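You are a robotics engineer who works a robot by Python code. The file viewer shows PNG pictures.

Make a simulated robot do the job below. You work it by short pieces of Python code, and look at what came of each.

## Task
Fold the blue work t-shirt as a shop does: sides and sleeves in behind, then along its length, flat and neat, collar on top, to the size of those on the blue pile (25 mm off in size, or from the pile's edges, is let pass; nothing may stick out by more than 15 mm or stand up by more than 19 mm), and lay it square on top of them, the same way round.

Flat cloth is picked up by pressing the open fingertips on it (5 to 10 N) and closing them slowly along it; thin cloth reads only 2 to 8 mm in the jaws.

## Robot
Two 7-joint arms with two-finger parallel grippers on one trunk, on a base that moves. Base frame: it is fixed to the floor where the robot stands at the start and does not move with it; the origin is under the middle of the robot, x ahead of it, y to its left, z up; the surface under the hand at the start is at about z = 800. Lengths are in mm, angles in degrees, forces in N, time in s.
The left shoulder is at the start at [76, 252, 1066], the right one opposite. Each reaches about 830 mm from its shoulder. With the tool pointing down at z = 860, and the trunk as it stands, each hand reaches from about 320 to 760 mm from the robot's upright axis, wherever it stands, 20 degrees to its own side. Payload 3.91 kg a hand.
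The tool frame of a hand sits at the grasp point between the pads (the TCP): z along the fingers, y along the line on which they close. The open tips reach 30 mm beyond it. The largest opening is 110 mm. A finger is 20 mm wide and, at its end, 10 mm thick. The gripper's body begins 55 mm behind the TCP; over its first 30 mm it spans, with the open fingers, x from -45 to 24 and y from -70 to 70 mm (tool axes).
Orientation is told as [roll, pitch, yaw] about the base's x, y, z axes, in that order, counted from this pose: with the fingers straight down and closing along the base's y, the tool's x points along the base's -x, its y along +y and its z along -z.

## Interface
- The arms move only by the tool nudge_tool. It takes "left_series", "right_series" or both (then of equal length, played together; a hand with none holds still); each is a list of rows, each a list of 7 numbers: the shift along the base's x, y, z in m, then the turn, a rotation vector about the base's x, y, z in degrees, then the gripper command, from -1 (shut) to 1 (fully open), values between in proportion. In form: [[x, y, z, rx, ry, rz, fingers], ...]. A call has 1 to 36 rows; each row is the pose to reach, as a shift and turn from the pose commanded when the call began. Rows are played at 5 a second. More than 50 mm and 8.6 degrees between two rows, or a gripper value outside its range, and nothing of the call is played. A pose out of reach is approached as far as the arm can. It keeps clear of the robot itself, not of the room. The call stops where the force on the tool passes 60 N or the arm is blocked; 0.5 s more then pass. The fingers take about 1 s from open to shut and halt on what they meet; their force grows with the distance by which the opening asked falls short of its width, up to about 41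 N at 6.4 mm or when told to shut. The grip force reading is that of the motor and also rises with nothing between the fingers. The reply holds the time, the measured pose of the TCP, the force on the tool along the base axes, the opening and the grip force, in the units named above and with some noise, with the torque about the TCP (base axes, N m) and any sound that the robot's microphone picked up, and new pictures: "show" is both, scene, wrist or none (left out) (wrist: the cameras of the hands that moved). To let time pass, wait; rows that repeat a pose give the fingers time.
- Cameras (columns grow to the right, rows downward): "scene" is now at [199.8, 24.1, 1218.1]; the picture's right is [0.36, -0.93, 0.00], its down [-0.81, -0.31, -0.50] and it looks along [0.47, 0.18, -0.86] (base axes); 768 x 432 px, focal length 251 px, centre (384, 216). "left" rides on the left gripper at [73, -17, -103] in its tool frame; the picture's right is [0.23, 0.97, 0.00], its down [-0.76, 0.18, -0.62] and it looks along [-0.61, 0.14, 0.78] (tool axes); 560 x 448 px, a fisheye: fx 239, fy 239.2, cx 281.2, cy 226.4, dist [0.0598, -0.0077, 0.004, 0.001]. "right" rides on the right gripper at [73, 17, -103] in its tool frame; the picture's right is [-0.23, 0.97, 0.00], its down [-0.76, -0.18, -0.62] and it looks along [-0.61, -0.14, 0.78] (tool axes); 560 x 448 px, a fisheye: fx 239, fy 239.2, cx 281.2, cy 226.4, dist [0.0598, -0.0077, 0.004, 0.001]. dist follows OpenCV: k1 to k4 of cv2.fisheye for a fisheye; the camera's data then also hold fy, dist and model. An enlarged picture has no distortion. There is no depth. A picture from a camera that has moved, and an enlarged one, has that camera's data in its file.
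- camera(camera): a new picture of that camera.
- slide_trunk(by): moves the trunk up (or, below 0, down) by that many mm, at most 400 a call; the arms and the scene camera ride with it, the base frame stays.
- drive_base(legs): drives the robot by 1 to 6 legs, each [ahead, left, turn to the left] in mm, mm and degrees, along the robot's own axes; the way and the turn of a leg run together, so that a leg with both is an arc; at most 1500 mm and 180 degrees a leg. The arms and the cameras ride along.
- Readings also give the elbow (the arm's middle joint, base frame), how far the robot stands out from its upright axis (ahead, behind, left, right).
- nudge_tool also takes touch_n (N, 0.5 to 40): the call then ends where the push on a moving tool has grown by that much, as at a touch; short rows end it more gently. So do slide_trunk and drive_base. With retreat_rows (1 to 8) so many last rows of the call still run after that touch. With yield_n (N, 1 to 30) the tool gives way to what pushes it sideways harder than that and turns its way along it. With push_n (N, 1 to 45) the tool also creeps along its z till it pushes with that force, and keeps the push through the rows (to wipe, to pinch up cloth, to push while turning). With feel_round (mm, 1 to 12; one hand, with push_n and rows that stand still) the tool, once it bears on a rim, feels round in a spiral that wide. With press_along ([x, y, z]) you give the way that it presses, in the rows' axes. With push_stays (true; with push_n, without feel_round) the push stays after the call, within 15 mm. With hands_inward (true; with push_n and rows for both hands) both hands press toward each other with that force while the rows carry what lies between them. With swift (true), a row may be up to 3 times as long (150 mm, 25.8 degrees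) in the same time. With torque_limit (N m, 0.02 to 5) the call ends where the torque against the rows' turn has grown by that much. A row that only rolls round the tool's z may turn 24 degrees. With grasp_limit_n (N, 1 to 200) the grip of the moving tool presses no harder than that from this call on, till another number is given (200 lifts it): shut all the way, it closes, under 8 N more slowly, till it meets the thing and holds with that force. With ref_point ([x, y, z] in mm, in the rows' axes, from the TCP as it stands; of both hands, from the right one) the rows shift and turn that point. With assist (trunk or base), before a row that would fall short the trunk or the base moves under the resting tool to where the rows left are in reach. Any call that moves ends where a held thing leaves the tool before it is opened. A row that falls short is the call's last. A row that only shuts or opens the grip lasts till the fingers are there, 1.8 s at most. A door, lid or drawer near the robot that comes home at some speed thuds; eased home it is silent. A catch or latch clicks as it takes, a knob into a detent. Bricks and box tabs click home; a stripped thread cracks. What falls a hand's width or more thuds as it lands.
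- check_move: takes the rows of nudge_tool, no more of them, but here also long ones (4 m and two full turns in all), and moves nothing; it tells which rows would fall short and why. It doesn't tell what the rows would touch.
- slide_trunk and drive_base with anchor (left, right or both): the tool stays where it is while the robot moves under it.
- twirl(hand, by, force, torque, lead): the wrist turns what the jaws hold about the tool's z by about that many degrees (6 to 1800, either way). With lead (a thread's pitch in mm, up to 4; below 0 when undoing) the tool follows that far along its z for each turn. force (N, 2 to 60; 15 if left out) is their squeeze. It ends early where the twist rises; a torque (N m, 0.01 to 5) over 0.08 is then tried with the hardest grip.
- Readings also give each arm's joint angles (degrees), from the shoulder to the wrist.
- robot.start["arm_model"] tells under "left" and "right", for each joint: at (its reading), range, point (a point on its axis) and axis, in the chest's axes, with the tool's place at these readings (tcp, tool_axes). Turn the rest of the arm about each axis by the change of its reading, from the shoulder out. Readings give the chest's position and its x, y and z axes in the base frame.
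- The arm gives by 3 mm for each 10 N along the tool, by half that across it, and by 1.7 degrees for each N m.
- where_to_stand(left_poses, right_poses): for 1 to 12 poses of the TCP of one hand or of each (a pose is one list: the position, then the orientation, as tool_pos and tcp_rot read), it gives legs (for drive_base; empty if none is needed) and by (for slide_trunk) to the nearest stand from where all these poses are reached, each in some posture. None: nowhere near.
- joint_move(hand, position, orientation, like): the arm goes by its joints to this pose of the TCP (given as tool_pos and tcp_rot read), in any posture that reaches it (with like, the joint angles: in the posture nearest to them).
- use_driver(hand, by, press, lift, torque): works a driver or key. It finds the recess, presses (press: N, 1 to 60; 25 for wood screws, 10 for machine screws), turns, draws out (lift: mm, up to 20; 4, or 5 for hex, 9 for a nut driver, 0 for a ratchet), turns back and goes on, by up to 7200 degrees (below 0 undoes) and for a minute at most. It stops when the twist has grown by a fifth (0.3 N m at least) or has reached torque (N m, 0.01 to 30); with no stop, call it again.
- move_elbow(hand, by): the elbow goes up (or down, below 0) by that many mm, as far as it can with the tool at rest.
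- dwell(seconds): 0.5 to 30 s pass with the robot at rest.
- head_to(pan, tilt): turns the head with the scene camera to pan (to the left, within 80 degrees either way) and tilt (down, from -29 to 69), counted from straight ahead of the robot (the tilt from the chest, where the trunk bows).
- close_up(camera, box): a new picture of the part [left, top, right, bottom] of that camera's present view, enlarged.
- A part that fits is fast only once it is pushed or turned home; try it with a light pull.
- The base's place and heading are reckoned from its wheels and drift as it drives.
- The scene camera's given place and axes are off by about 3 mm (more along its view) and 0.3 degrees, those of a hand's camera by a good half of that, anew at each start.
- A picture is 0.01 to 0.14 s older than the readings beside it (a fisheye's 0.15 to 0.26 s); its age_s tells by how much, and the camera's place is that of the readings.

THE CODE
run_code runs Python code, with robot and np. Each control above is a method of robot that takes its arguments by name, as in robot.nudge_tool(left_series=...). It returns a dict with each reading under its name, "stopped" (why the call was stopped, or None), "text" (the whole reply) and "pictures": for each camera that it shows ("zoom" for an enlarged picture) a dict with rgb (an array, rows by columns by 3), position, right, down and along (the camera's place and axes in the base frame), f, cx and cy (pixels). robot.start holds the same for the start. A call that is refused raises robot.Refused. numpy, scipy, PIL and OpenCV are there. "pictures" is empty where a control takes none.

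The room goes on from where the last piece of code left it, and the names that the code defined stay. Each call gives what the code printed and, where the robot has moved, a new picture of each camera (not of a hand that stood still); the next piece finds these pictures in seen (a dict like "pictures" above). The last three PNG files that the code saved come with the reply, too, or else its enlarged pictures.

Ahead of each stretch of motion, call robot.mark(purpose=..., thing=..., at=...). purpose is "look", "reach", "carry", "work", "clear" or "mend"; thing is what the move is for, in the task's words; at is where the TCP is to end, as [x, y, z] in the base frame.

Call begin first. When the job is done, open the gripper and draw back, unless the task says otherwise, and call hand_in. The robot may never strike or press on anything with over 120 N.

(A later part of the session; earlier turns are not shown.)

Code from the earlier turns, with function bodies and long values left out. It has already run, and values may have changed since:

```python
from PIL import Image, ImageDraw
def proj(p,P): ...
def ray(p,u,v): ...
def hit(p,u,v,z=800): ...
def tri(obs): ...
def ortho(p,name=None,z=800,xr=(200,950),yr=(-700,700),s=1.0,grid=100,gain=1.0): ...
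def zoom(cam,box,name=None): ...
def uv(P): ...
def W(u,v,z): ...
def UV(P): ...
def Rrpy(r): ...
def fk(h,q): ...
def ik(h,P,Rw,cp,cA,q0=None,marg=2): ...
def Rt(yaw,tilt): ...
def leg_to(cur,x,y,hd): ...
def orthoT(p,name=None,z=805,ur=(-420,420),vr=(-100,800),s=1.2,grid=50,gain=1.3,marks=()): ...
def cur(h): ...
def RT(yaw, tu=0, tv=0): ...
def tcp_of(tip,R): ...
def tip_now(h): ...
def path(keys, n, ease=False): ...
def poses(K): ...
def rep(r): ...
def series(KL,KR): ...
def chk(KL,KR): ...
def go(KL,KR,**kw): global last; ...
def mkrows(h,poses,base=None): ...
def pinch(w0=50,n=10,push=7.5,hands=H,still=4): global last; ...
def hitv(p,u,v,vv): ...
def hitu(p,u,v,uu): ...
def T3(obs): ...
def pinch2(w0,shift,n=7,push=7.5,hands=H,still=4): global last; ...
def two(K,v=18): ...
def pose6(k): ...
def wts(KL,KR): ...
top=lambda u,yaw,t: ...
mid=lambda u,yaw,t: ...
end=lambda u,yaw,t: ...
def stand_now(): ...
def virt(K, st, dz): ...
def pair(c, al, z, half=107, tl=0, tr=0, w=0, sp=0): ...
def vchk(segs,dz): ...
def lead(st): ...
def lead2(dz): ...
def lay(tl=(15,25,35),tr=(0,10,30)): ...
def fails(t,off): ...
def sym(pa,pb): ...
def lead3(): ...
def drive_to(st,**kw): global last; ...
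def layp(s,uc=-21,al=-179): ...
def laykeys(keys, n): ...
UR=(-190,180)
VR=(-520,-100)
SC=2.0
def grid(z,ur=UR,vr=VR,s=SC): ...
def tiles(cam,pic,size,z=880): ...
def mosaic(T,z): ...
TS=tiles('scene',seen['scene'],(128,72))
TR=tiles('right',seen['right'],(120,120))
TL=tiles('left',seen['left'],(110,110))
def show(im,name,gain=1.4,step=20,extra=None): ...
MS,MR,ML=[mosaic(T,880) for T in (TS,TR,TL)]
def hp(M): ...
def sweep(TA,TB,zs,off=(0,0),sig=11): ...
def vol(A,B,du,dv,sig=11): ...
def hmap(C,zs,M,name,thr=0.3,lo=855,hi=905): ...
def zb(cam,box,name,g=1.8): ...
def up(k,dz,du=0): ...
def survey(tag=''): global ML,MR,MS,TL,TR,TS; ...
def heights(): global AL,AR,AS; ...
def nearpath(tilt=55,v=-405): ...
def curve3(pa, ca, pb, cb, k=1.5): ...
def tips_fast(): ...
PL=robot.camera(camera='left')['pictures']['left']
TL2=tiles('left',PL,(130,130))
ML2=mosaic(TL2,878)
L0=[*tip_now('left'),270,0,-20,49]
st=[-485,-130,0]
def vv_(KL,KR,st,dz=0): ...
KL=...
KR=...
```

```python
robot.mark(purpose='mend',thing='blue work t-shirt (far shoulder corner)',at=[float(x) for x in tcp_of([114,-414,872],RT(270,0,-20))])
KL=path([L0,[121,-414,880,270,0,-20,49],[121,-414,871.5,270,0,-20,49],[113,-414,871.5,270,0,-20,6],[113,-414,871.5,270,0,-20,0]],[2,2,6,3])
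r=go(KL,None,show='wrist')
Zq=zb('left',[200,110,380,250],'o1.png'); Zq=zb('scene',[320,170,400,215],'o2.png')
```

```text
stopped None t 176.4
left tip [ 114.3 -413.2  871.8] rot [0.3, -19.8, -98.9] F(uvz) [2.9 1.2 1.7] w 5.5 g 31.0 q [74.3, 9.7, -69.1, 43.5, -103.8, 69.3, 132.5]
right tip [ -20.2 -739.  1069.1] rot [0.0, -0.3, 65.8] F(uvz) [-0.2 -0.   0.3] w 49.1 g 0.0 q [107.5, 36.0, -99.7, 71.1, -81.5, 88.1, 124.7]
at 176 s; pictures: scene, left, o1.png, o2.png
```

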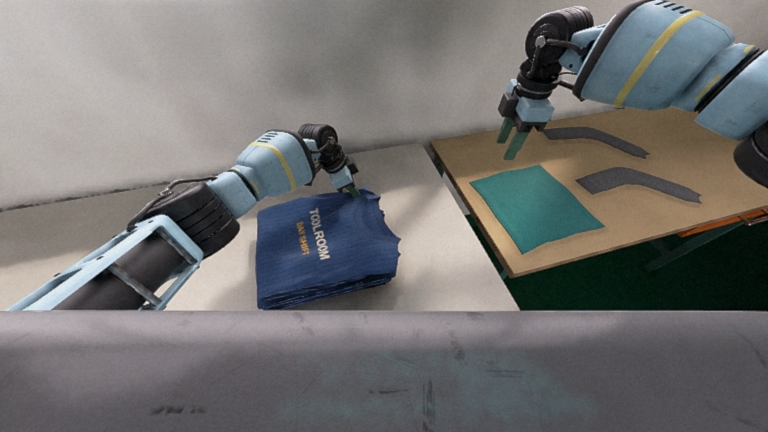

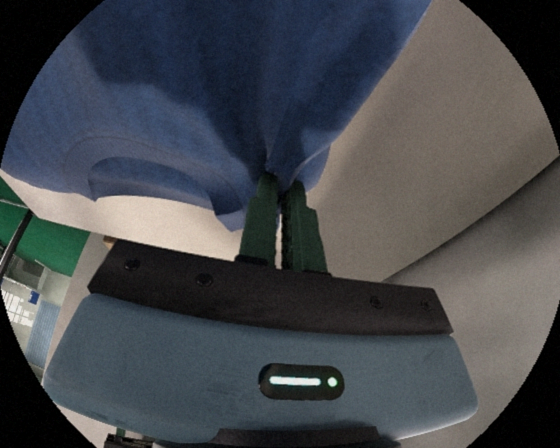

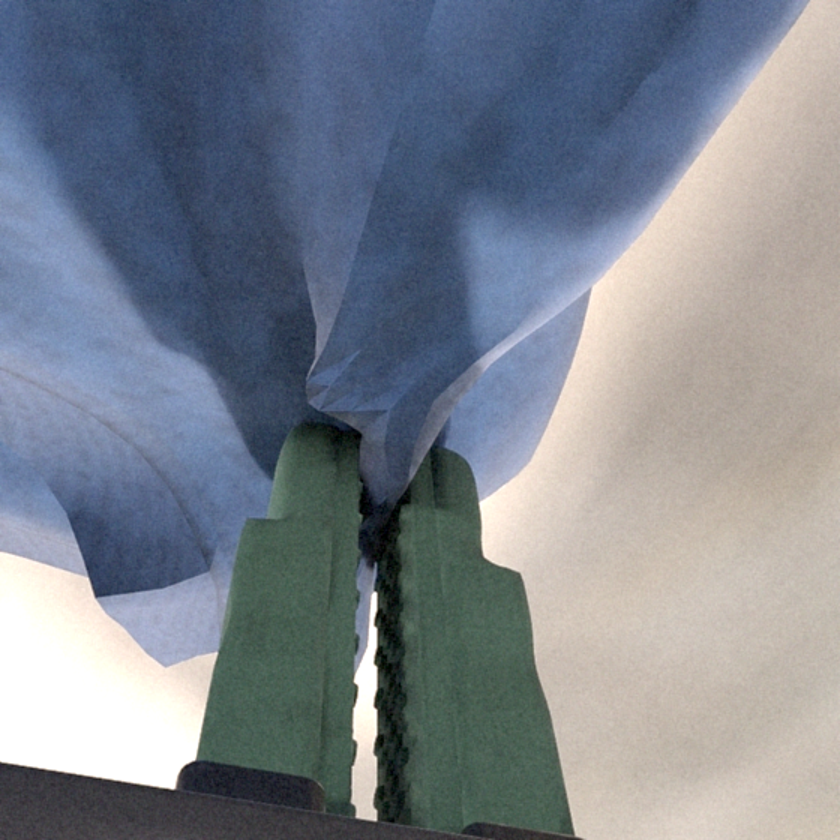

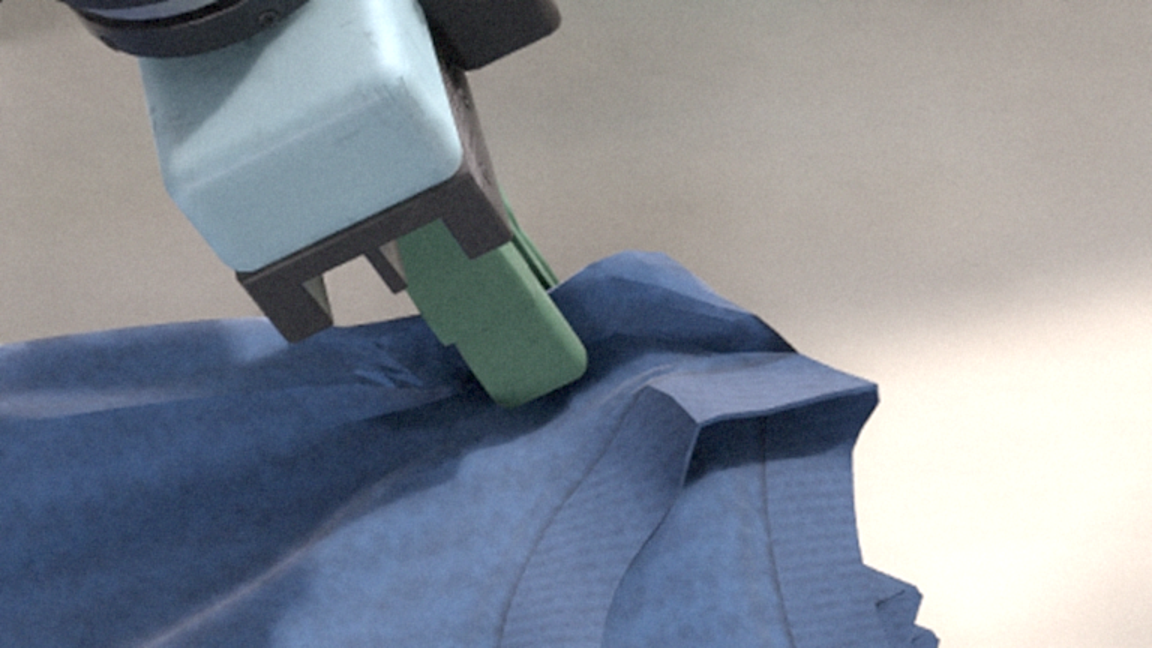

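```python
robot.mark(purpose='mend',thing='blue work t-shirt (open the top half)',at=[float(x) for x in tcp_of([100,-270,1060],RT(75,0,0))])
L1=[*tip_now('left'),270,0,-20,0]
KL=path([L1,[113,-402,925,255,0,-18,0],[110,-378,975,220,0,-14,0]],[3,5])
r=go(KL,None,show='wrist')
Zq=zb('scene',[240,130,420,320],'o2.png')
```

```text
stopped None t 178.5
left tip [ 109.8 -378.   974.4] rot [10.7, -9.2, -150.2] F(uvz) [ 1.7  1.1 -2.1] w 5.1 g 28.9 q [83.3, 17.8, -71.7, 58.7, -100.6, 82.7, 92.1]
right tip [ -20.2 -739.  1069.3] rot [0.0, -0.3, 65.8] F(uvz) [-0.3  0.1  0.1] w 49.1 g 0.0 q [107.5, 36.0, -99.7, 71.1, -81.5, 88.1, 124.7]
at 179 s; pictures: scene, left, o2.png
```

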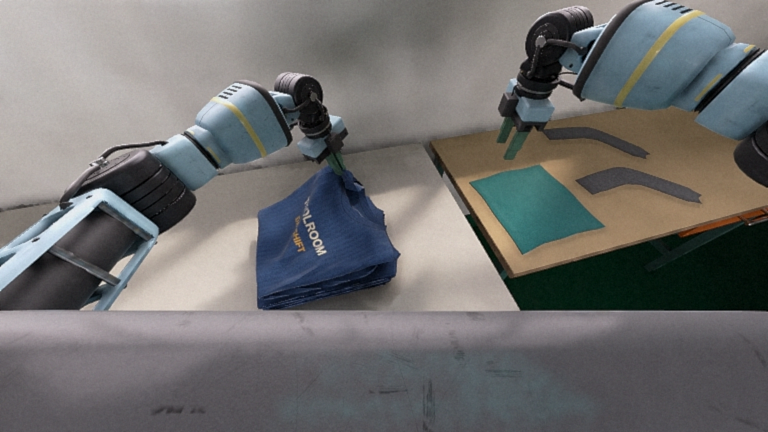

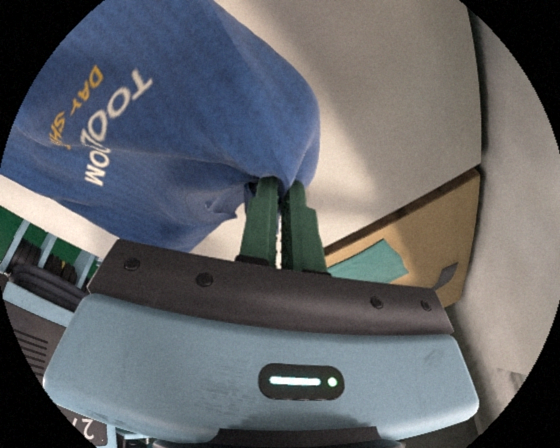

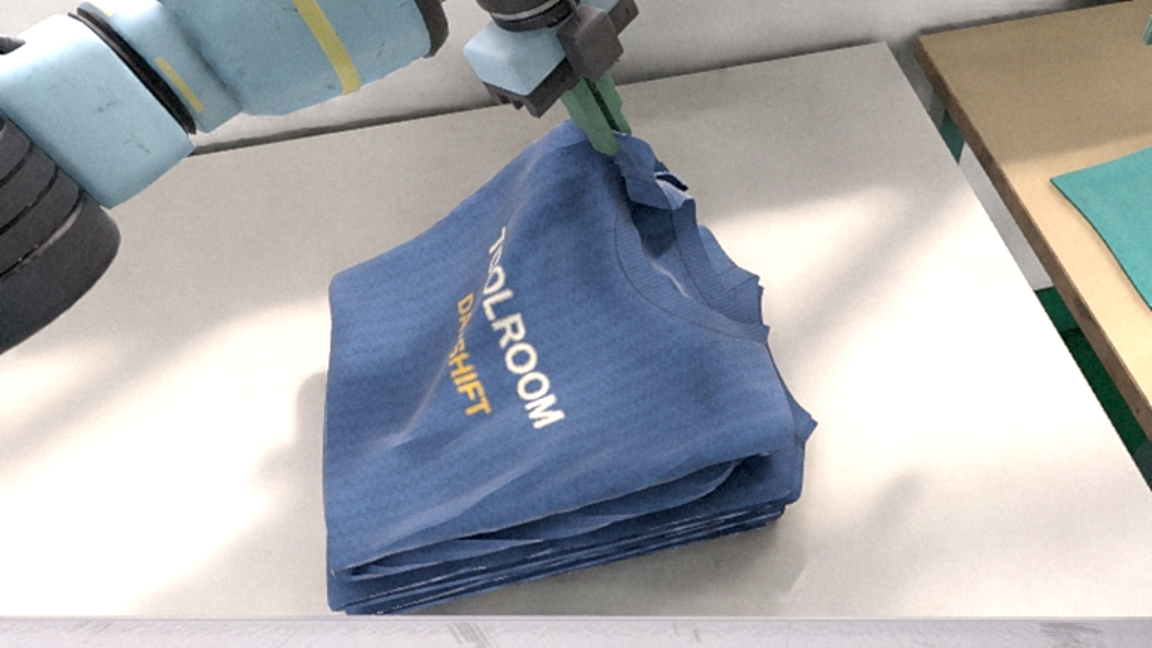

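```python
L1=[*tip_now('left'),220,0,-14,0]
KL=path([L1,[106,-335,1030,160,0,-8,0],[100,-270,1070,90-14.7,0,0,0]],[8,11])
r=go(KL,None,show='wrist')
Zq=zb('scene',[220,100,420,320],'o2.png')
```

```text
stopped None t 183.3
left tip [  99.5 -270.6 1070.1] rot [-0.1, 0.3, 66.2] F(uvz) [ 1.6  0.8 -1.7] w 4.4 g 26.5 q [95.5, 29.5, -78.1, 71.8, -95.7, 98.8, -48.4]
right tip [ -20.1 -739.  1069.2] rot [0.0, -0.3, 65.8] F(uvz) [ 0.1 -0.2  0.3] w 49.1 g 0.1 q [107.5, 36.0, -99.7, 71.1, -81.5, 88.1, 124.7]
at 184 s; pictures: scene, left, o2.png
```

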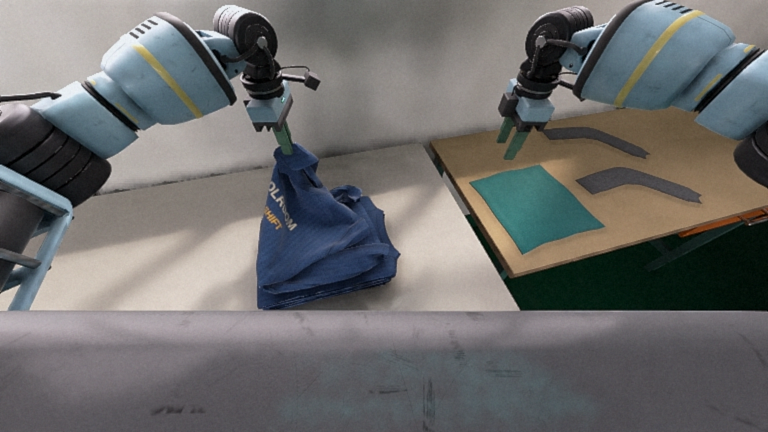

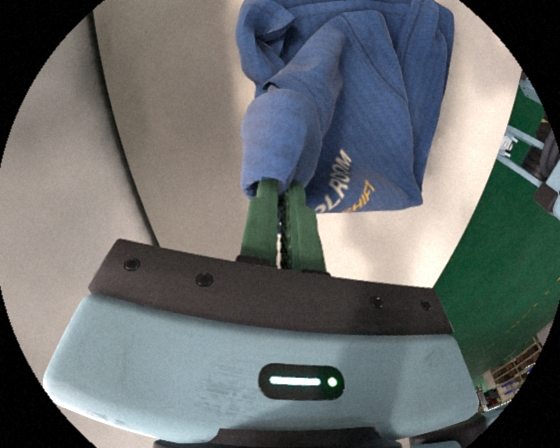

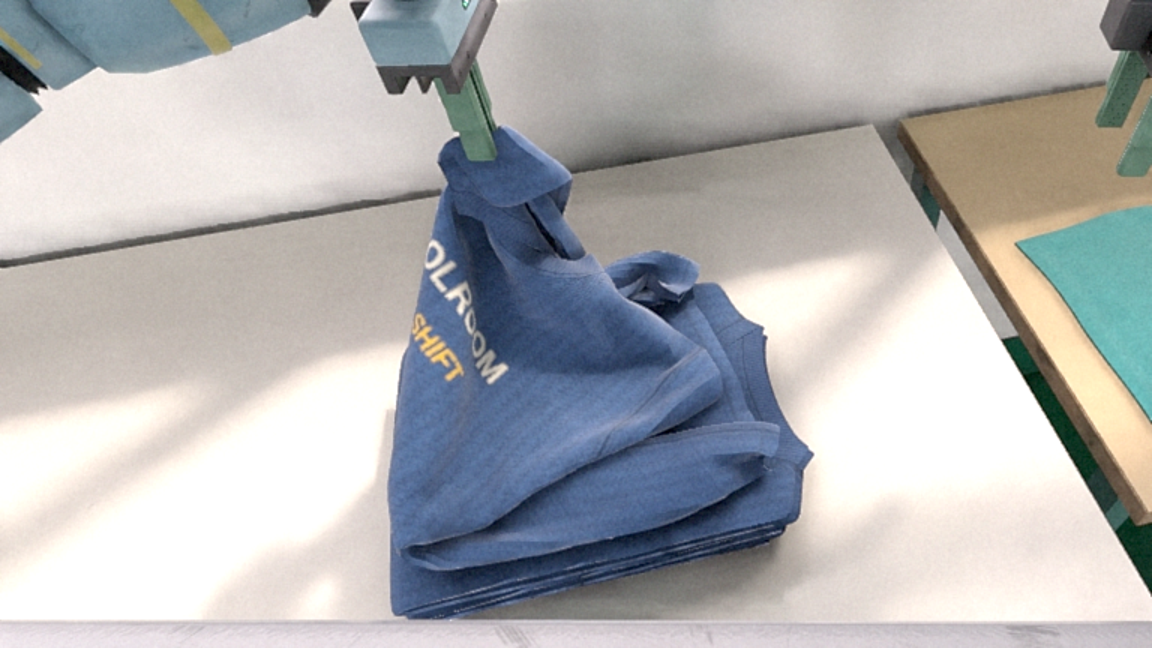

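```python
Za=zb('left',[215,0,345,110],'o1.png'); Zb=zb('scene',[310,170,400,230],'o2.png'); Zc=zb('left',[220,0,470,230],'o3.png')
```

```text
at 184 s; pictures: o1.png, o2.png, o3.png
```

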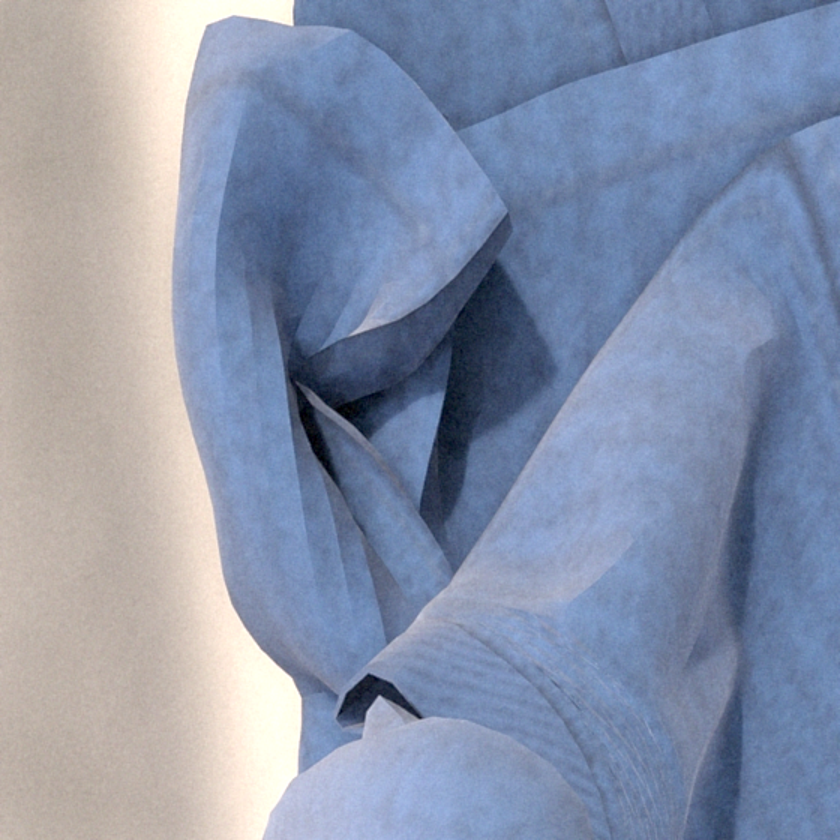

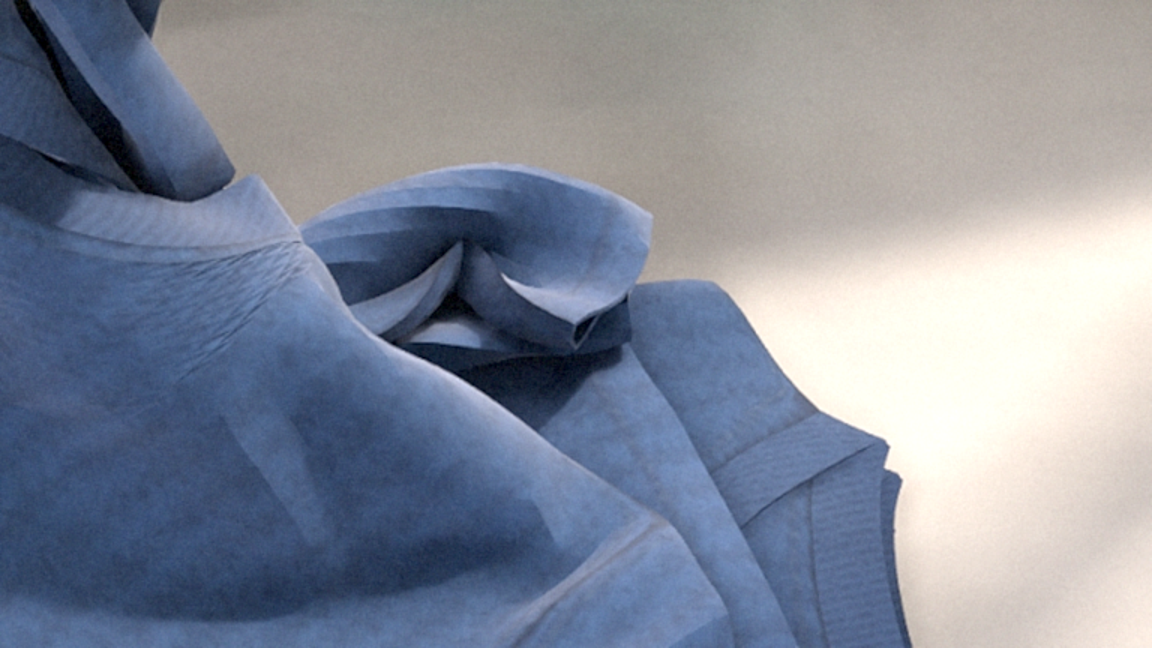

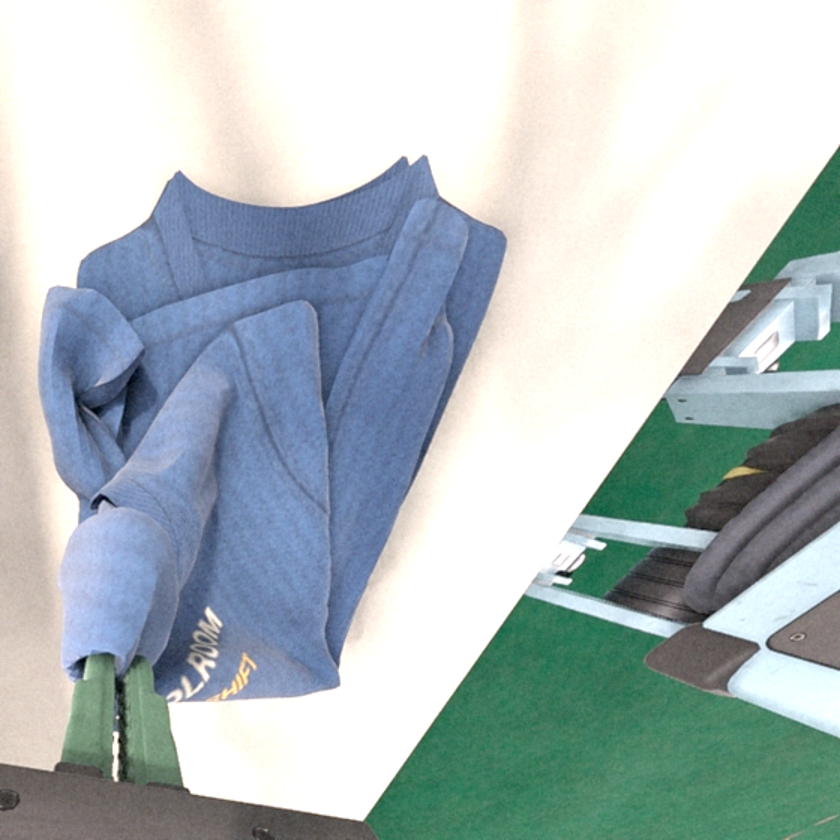

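```python
robot.mark(purpose='mend',thing='blue work t-shirt (open the top half)',at=[float(x) for x in W(100,60,1100)])
r=drive_to([-492,-150,0])
Zq=zb('scene',[220,100,560,330],'o2.png')
```

```text
leg [-15.8 179.1  14.7]
stopped None t 186.5
left tip [  73.3   60.7 1069.8] rot [-0.1, 0.3, 80.9] F(uvz) [ 1.4  0.8 -1.8] w 4.4 g 26.8 q [95.5, 29.5, -78.1, 71.8, -95.7, 98.8, -48.5]
right tip [  77.8 -423.4 1069.5] rot [0.0, -0.2, 80.6] F(uvz) [-0.1  0.1  0.6] w 49.1 g 0.0 q [107.5, 36.0, -99.7, 71.0, -81.5, 88.1, 124.6]
stand [-483.  -151.3   -0.1]
at 187 s; pictures: scene, right, left, o2.png
```

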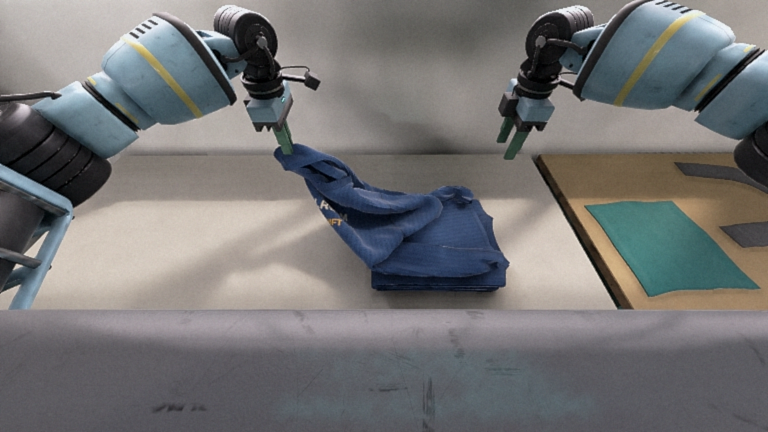

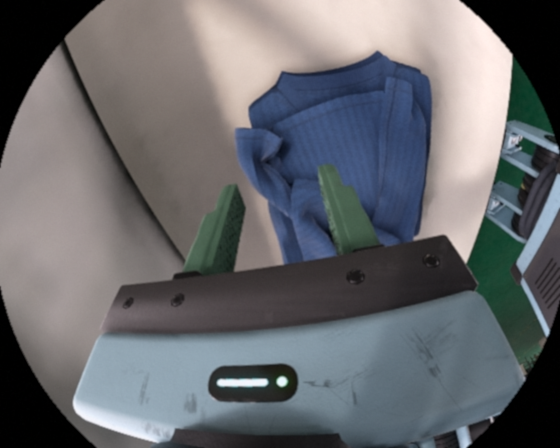

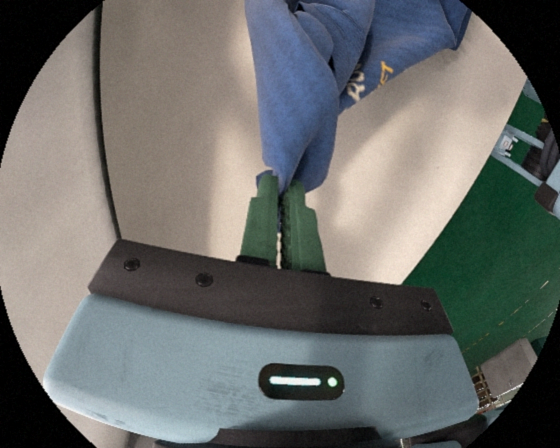

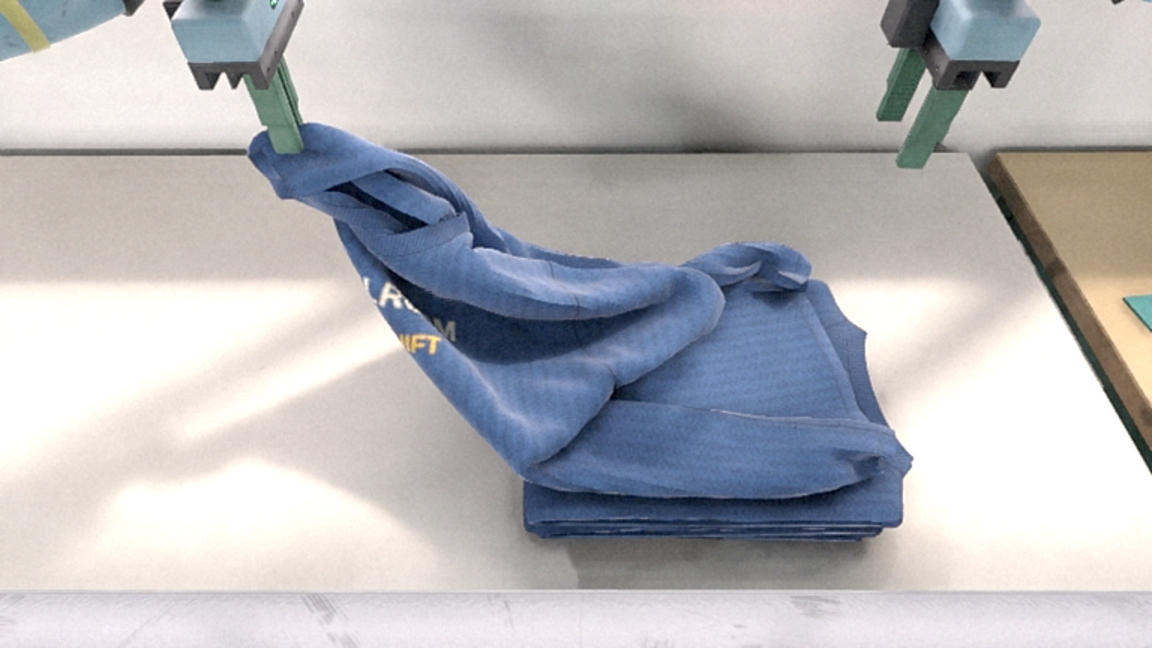

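```python
Za=zb('right',[225,110,315,200],'o1.png'); Zb=zb('scene',[420,175,490,215],'o2.png'); Zc=zb('right',[220,40,450,270],'o3.png')
print(Za['rgb'].shape,Zb['rgb'].shape,UV(Za['position']),UV(Zb['position']))
```

```text
(560, 560, 3) (432, 768, 3) [  60.7 -497.3 1201.7] [-392.5 -151.  1431. ]
at 187 s; pictures: o1.png, o2.png, o3.png
```

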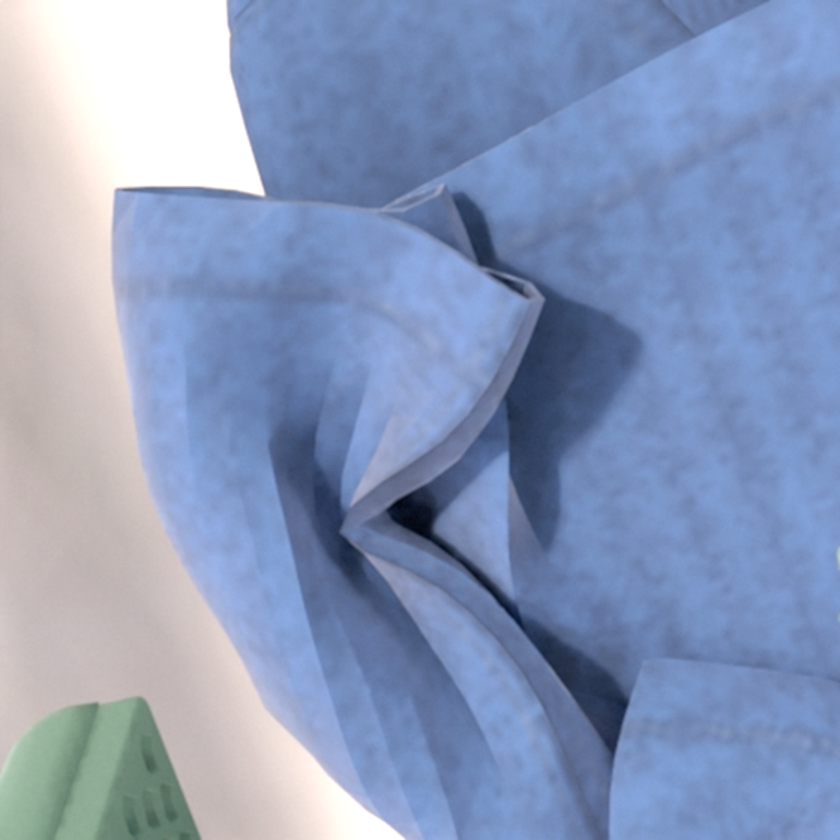

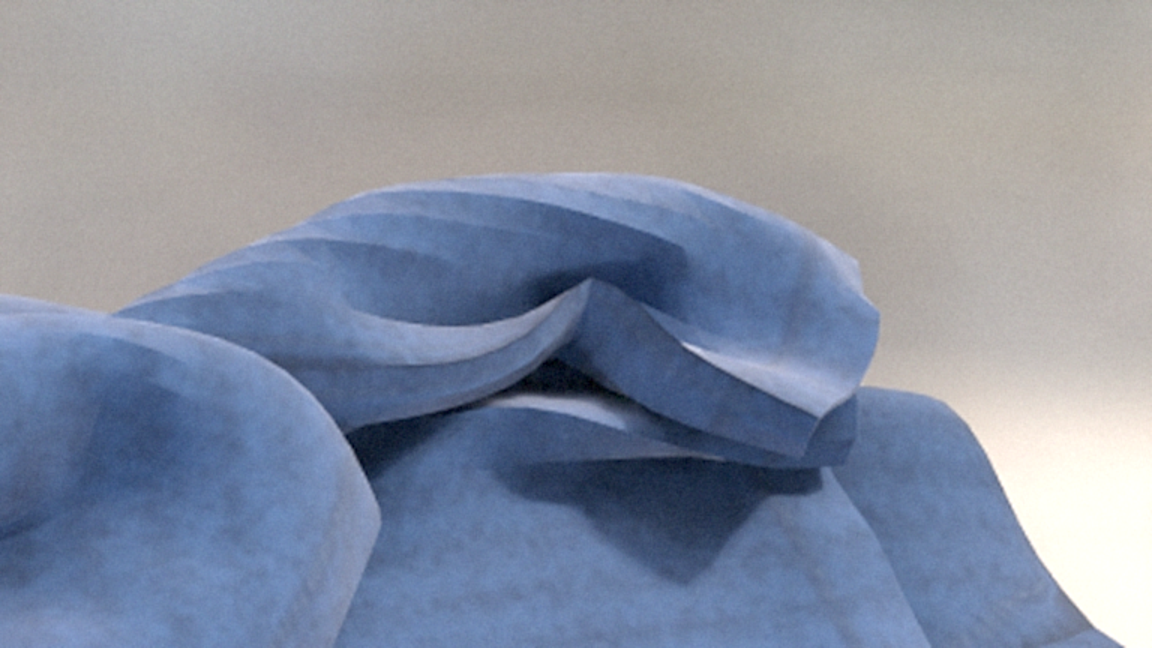

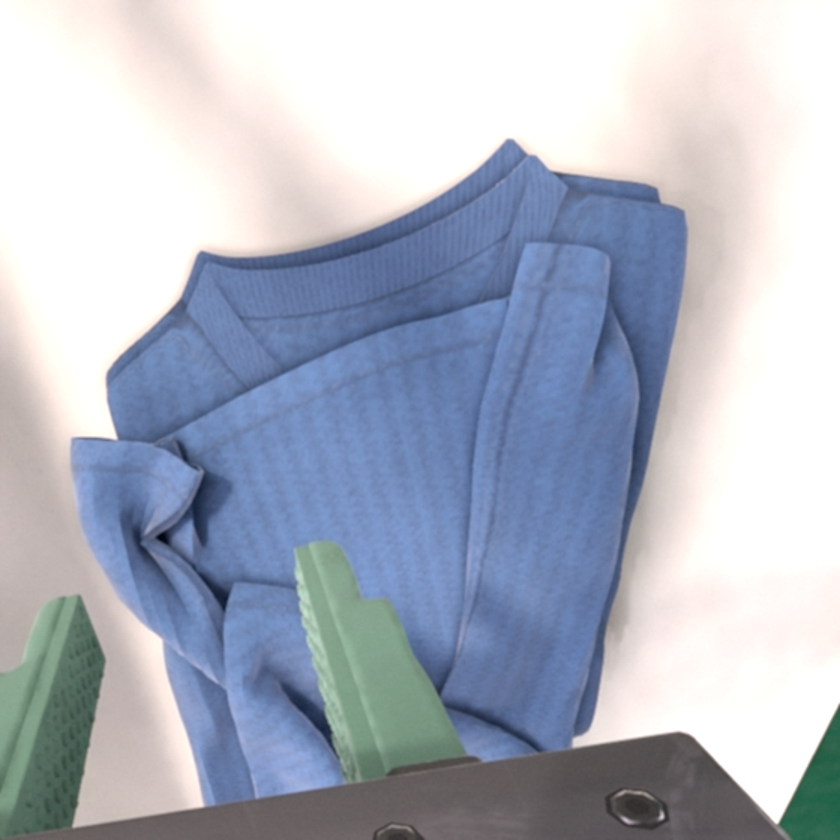

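```python
def tt(a,b,A=None,B=None):
    A=Za if A is None else A; B=Zb if B is None else B
    print(a,b,T3([(A,a[0]/1.5,a[1]/1.5),(B,b[0]/1.5,b[1]/1.5)]))
tt((345,528),(590,280)); tt((532,297),(820,417)); tt((116,190),(858,262)); tt((116,190),(878,312)); tt((225,190),(878,312)); tt((443,186),(845,465)); tt((443,186),(857,400))
tt((118,290),(805,238)); tt((140,460),(670,180)); tt((270,710),(365,192)); tt((645,660),(380,520))
for z in (865,880,900): print(z,[UV(hit(Za,a/1.5,b/1.5,z))[:2] for a,b in ((116,190),(118,290),(140,460),(270,710))])
print('pile edge',[UV(hit(Za,a/1.5,b/1.5,855))[:2] for a,b in ((232,70),(262,190))], 'hem',[UV(hit(Za,a/1.5,b/1.5,860))[:2] for a,b in ((440,180),(780,5))])
```

```text
(345, 528) (590, 280) (array([ 123.4, -365.6,  883.9]), array([1.8, 1.8]))
(532, 297) (820, 417) (array([  83.5, -397.8,  891.3]), array([1.7, 1.7]))
(116, 190) (858, 262) (array([ 144.4, -423. ,  868.3]), array([0.4, 0.4]))
(116, 190) (878, 312) (array([ 142.5, -424.9,  861.4]), array([4.4, 4.4]))
(225, 190) (878, 312) (array([ 126.1, -420.7,  874.5]), array([0.1, 0.1]))
(443, 186) (845, 465) (array([  94.5, -410.8,  866.5]), array([0.8, 0.8]))
(443, 186) (857, 400) (array([  95.3, -411.8,  880.4]), array([4., 4.]))
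(118, 290) (805, 238) (array([ 146.9, -410.9,  873.8]), array([1.2, 1.2]))
(140, 460) (670, 180) (array([ 152.1, -385.2,  882.4]), array([0.4, 0.4]))
(270, 710) (365, 192) (array([ 149.9, -330.4,  877.1]), array([4.1, 4.1]))
(645, 660) (380, 520) (array([  79.3, -322.8,  868.7]), array([0.8, 0.8]))
865 [array([ 145. , -422.5]), array([ 150.2, -407.7]), array([ 156.7, -379.5]), array([ 149.8, -327.7])]
880 [array([ 141.2, -425.8]), array([ 146.2, -411.7]), array([ 152.4, -384.8]), array([ 145.8, -335.3])]
900 [array([ 136.2, -430.3]), array([ 140.9, -417. ]), array([ 146.7, -391.7]), array([ 140.6, -345.3])]
pile edge [array([ 123.1, -433.1]), array([ 124.1, -414.7])] hem [array([  94.8, -410.7]), array([  37.5, -423.3])]
at 187 s; pictures: none, as the robot has not moved
```

```python
print([UV(hit(Zc,a/1.5,b/1.5,862)) for a,b in ((510,297),(527,243),(607,255),(637,390),(472,480),(445,695),(620,550))])
Zd=zb('right',[360,60,440,140],'o1.png'); Ze=zb('scene',[440,235,520,290],'o2.png'); Zf=zb('scene',[265,130,385,230],'o3.png')
```

```text
[array([ -72.3, -433.2,  862. ]), array([ -78. , -452.3,  862. ]), array([-113. , -439.6,  862. ]), array([-137. , -377.9,  862. ]), array([ -58.6, -350.8,  862. ]), array([ -46.3, -201.8,  862. ]), array([-144.5, -288.6,  862. ])]
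at 187 s; pictures: o1.png, o2.png, o3.png
```

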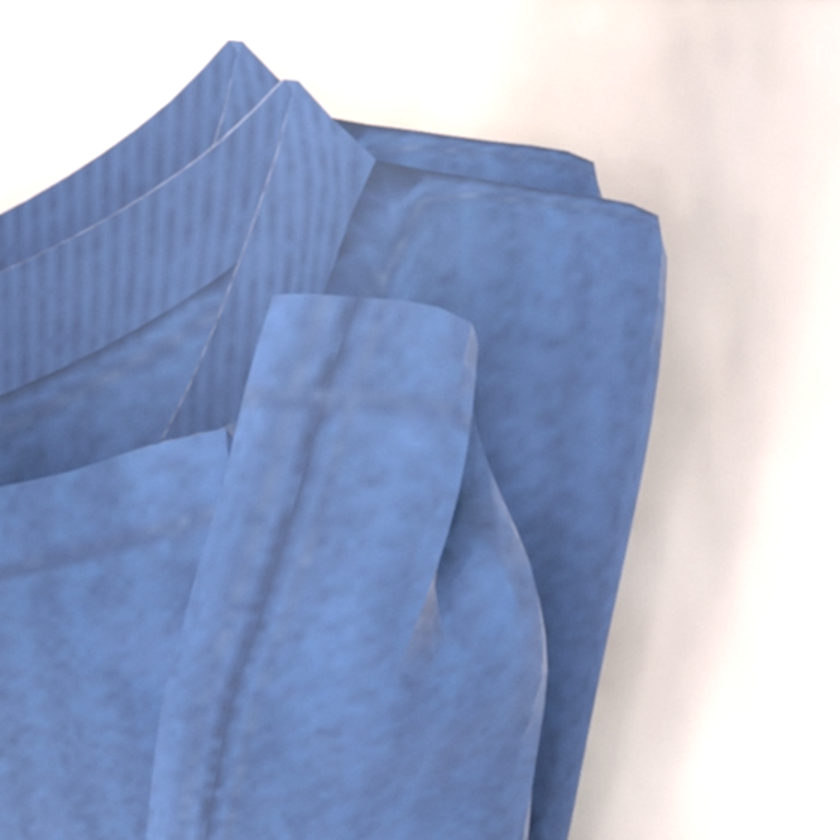

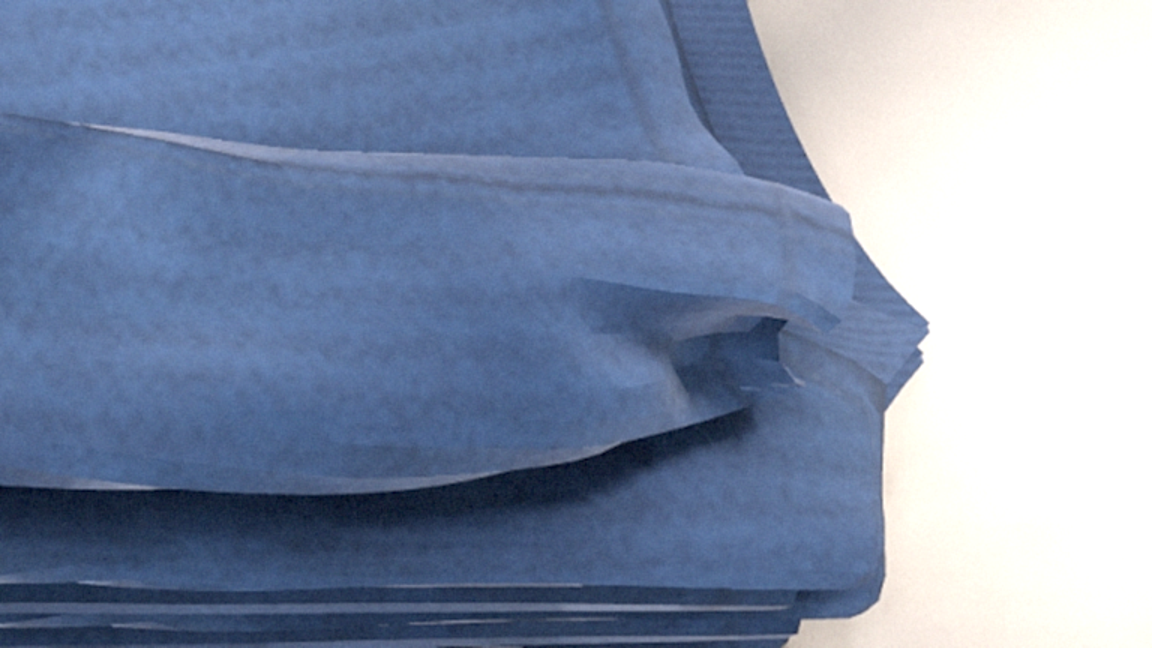

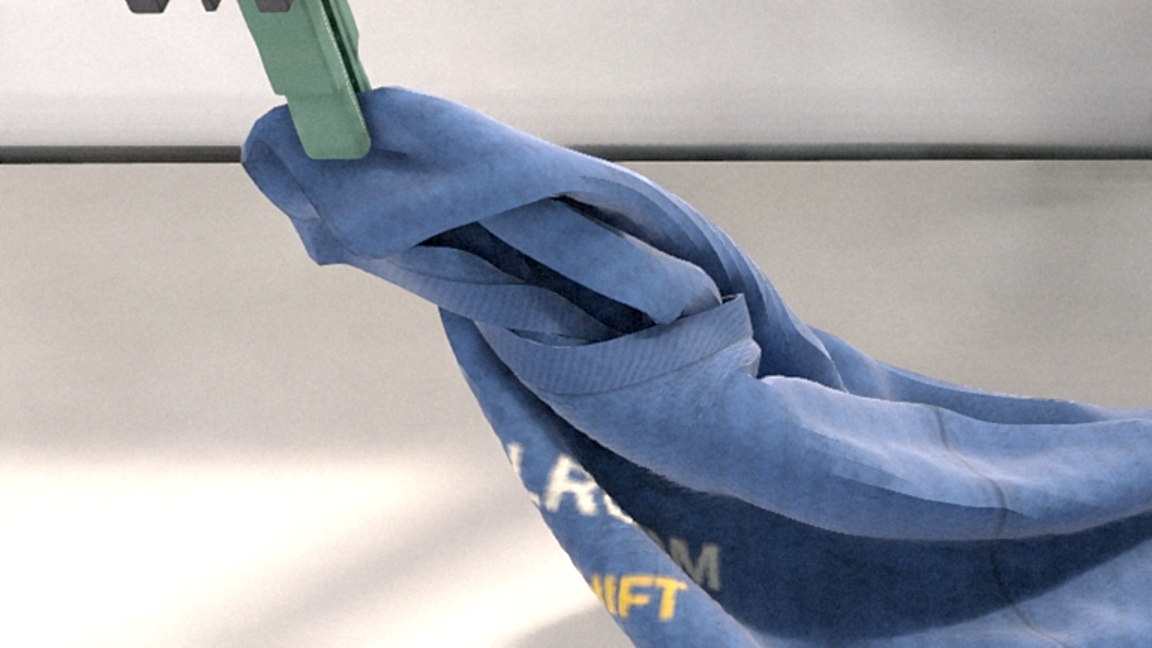

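```python
def sheet(names,name,hh=420):
    ims=[]
    for n in names:
        p=globals()[n]; a=p['rgb'] if isinstance(p,dict) else np.array(p)
        a=np.clip((a/255.)**0.7*255*1.15,0,255).astype(np.uint8)
        I=Image.fromarray(a); I=I.resize((int(I.width*hh/I.height),hh),Image.BICUBIC); ImageDraw.Draw(I).text((4,4),n,fill=(255,0,0)); ims.append(I)
    Wd=1500; rows=[[]]; x=0
    for I in ims:
        if x+I.width>Wd: rows.append([]); x=0
        rows[-1].append(I); x+=I.width
    O=Image.new('RGB',(Wd,hh*len(rows)))
    for i,rw in enumerate(rows):
        x=0
        for I in rw: O.paste(I,(x,i*hh)); x+=I.width
    O.save(name)
sheet(['S3','Zk','Lc','Zp'],'o1.png'); sheet(['S4','Z4','R4','L4'],'o2.png'); sheet(['Zs2','Zr2','Z5','Z6'],'o3.png')
```

```text
at 187 s; pictures: o1.png, o2.png, o3.png
```

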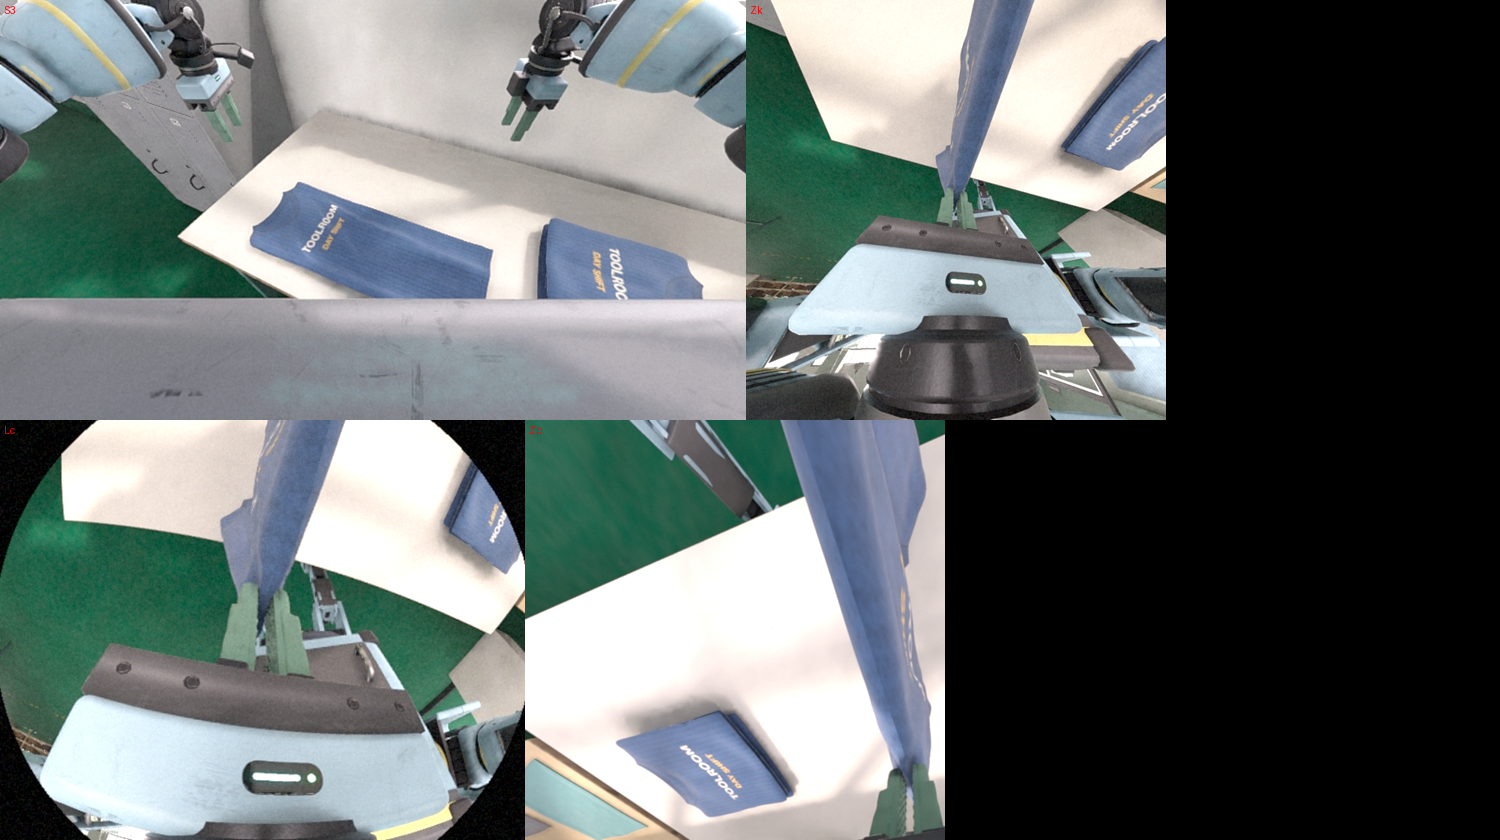

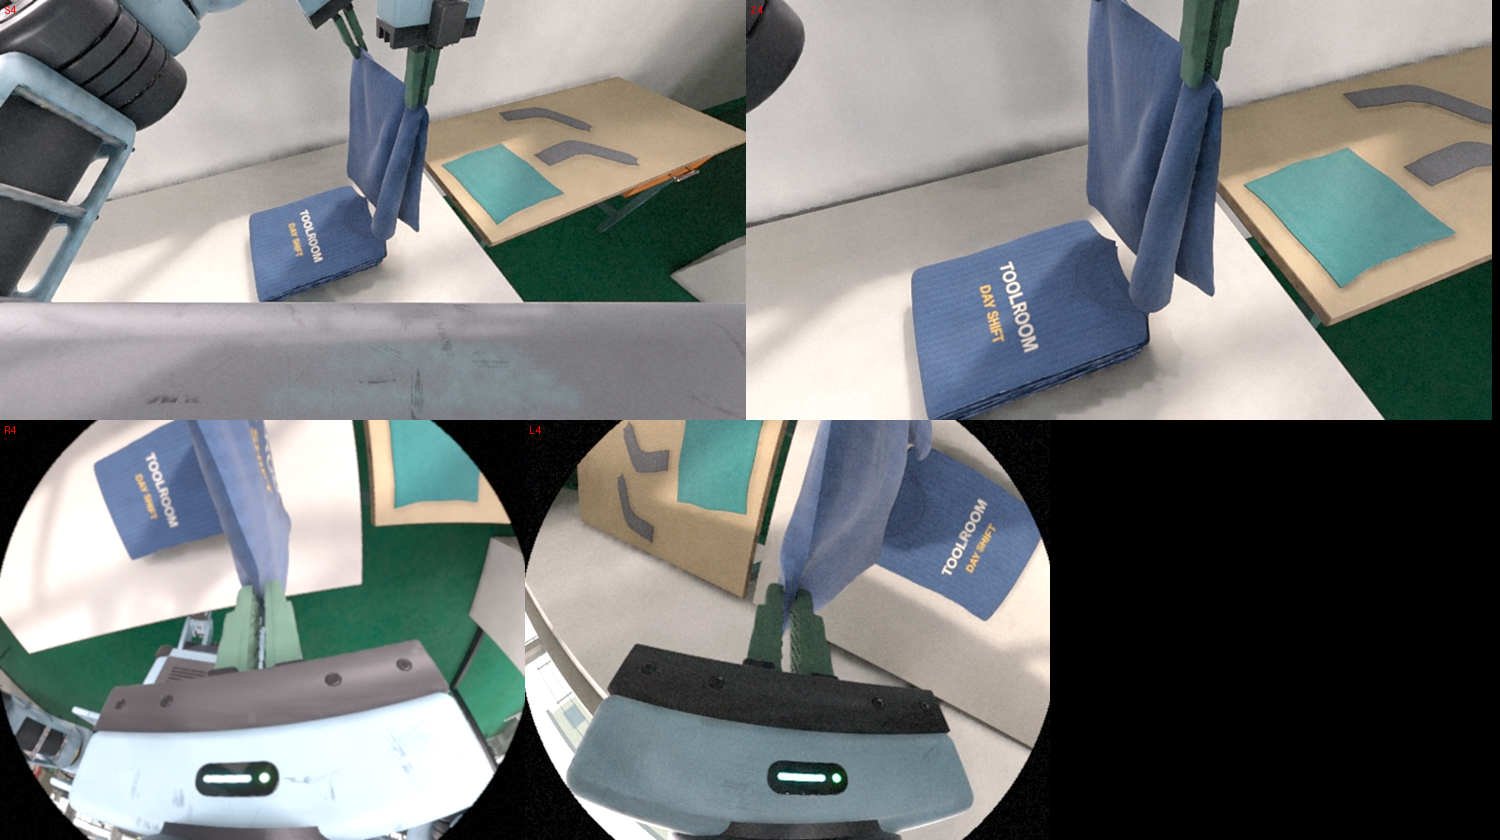

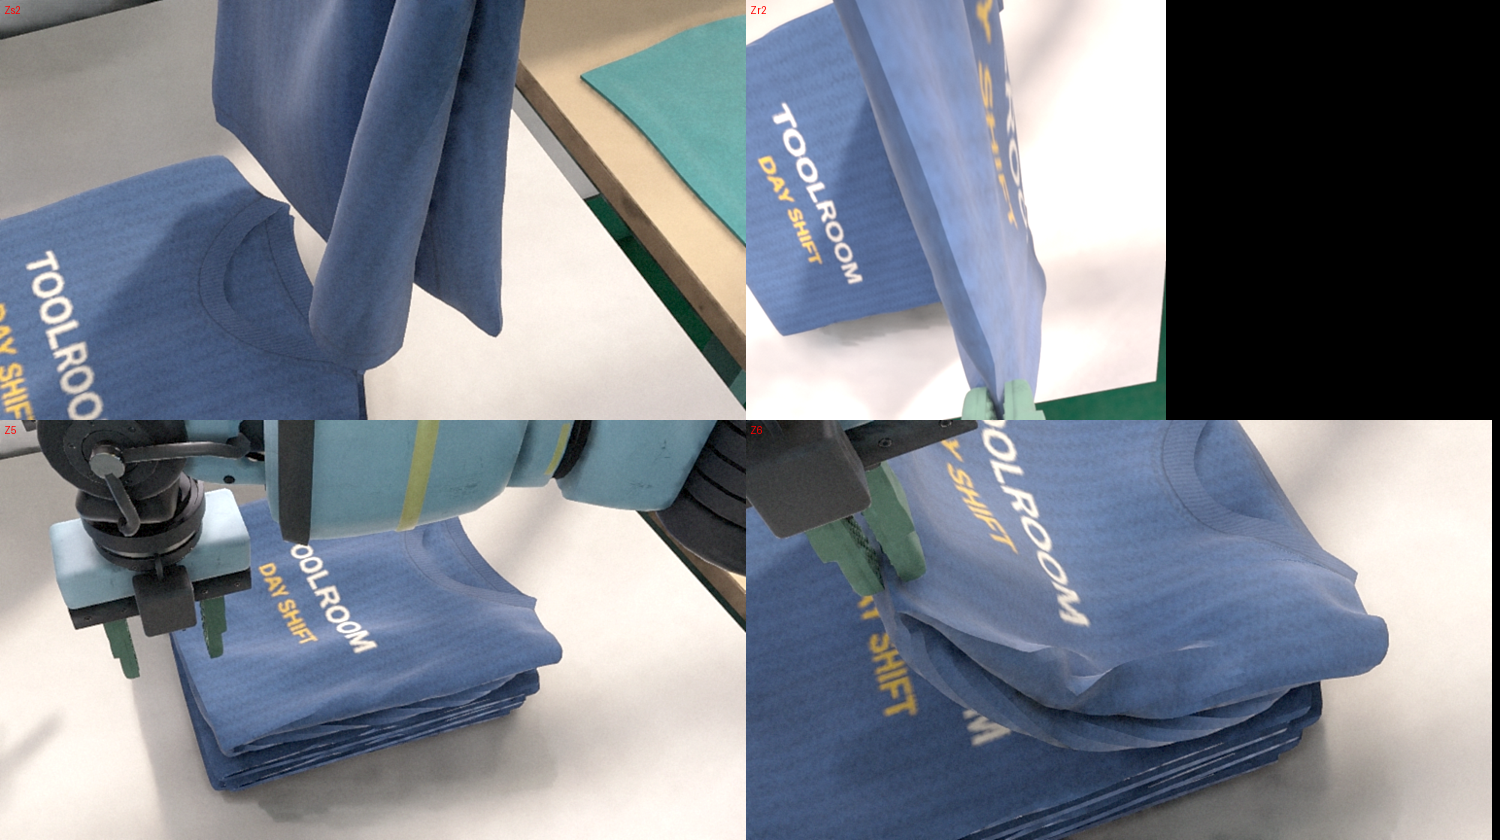

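```python
R0=[*tip_now('right'),-270,0,0,49]
ca=np.array([np.cos(np.radians(50)),0,np.sin(np.radians(50))])
def ctr(low,w): return list(np.array(low,float)+ca*w/2)
KR=path([R0,[50,-405,960,-270,38,0,34],ctr([52,-400,890],30)+[-270,50,0,30]],[5,3])
KR2=path([KR[-1],ctr([62,-400,878],30)+[-270,50,0,30],ctr([100,-400,878],30)+[-270,50,0,30]],[1,2])
t=chk(None,np.vstack([KR,KR2]))
if 'every row' in t:
    robot.mark(purpose='mend',thing='blue work t-shirt (hem corner)',at=[float(x) for x in tcp_of(ctr([100,-400,878],30),RT(-270,50,0))])
    r=go(None,KR,show='wrist')
    Zr3=zb('right',[200,90,360,250],'o1.png'); Zs3=zb('scene',[400,165,500,225],'o2.png')
```

```text
right hand would fall short: row 8, 9, 10 (row 8: joint 5, 7 at its end (1 is at the shoulder); short by 8.0 mm and 2.0 degrees; another posture of the arm reaches the last pose; with assist the robot looks for a place from which the rows are in reach)
at 187 s; pictures: scene
```

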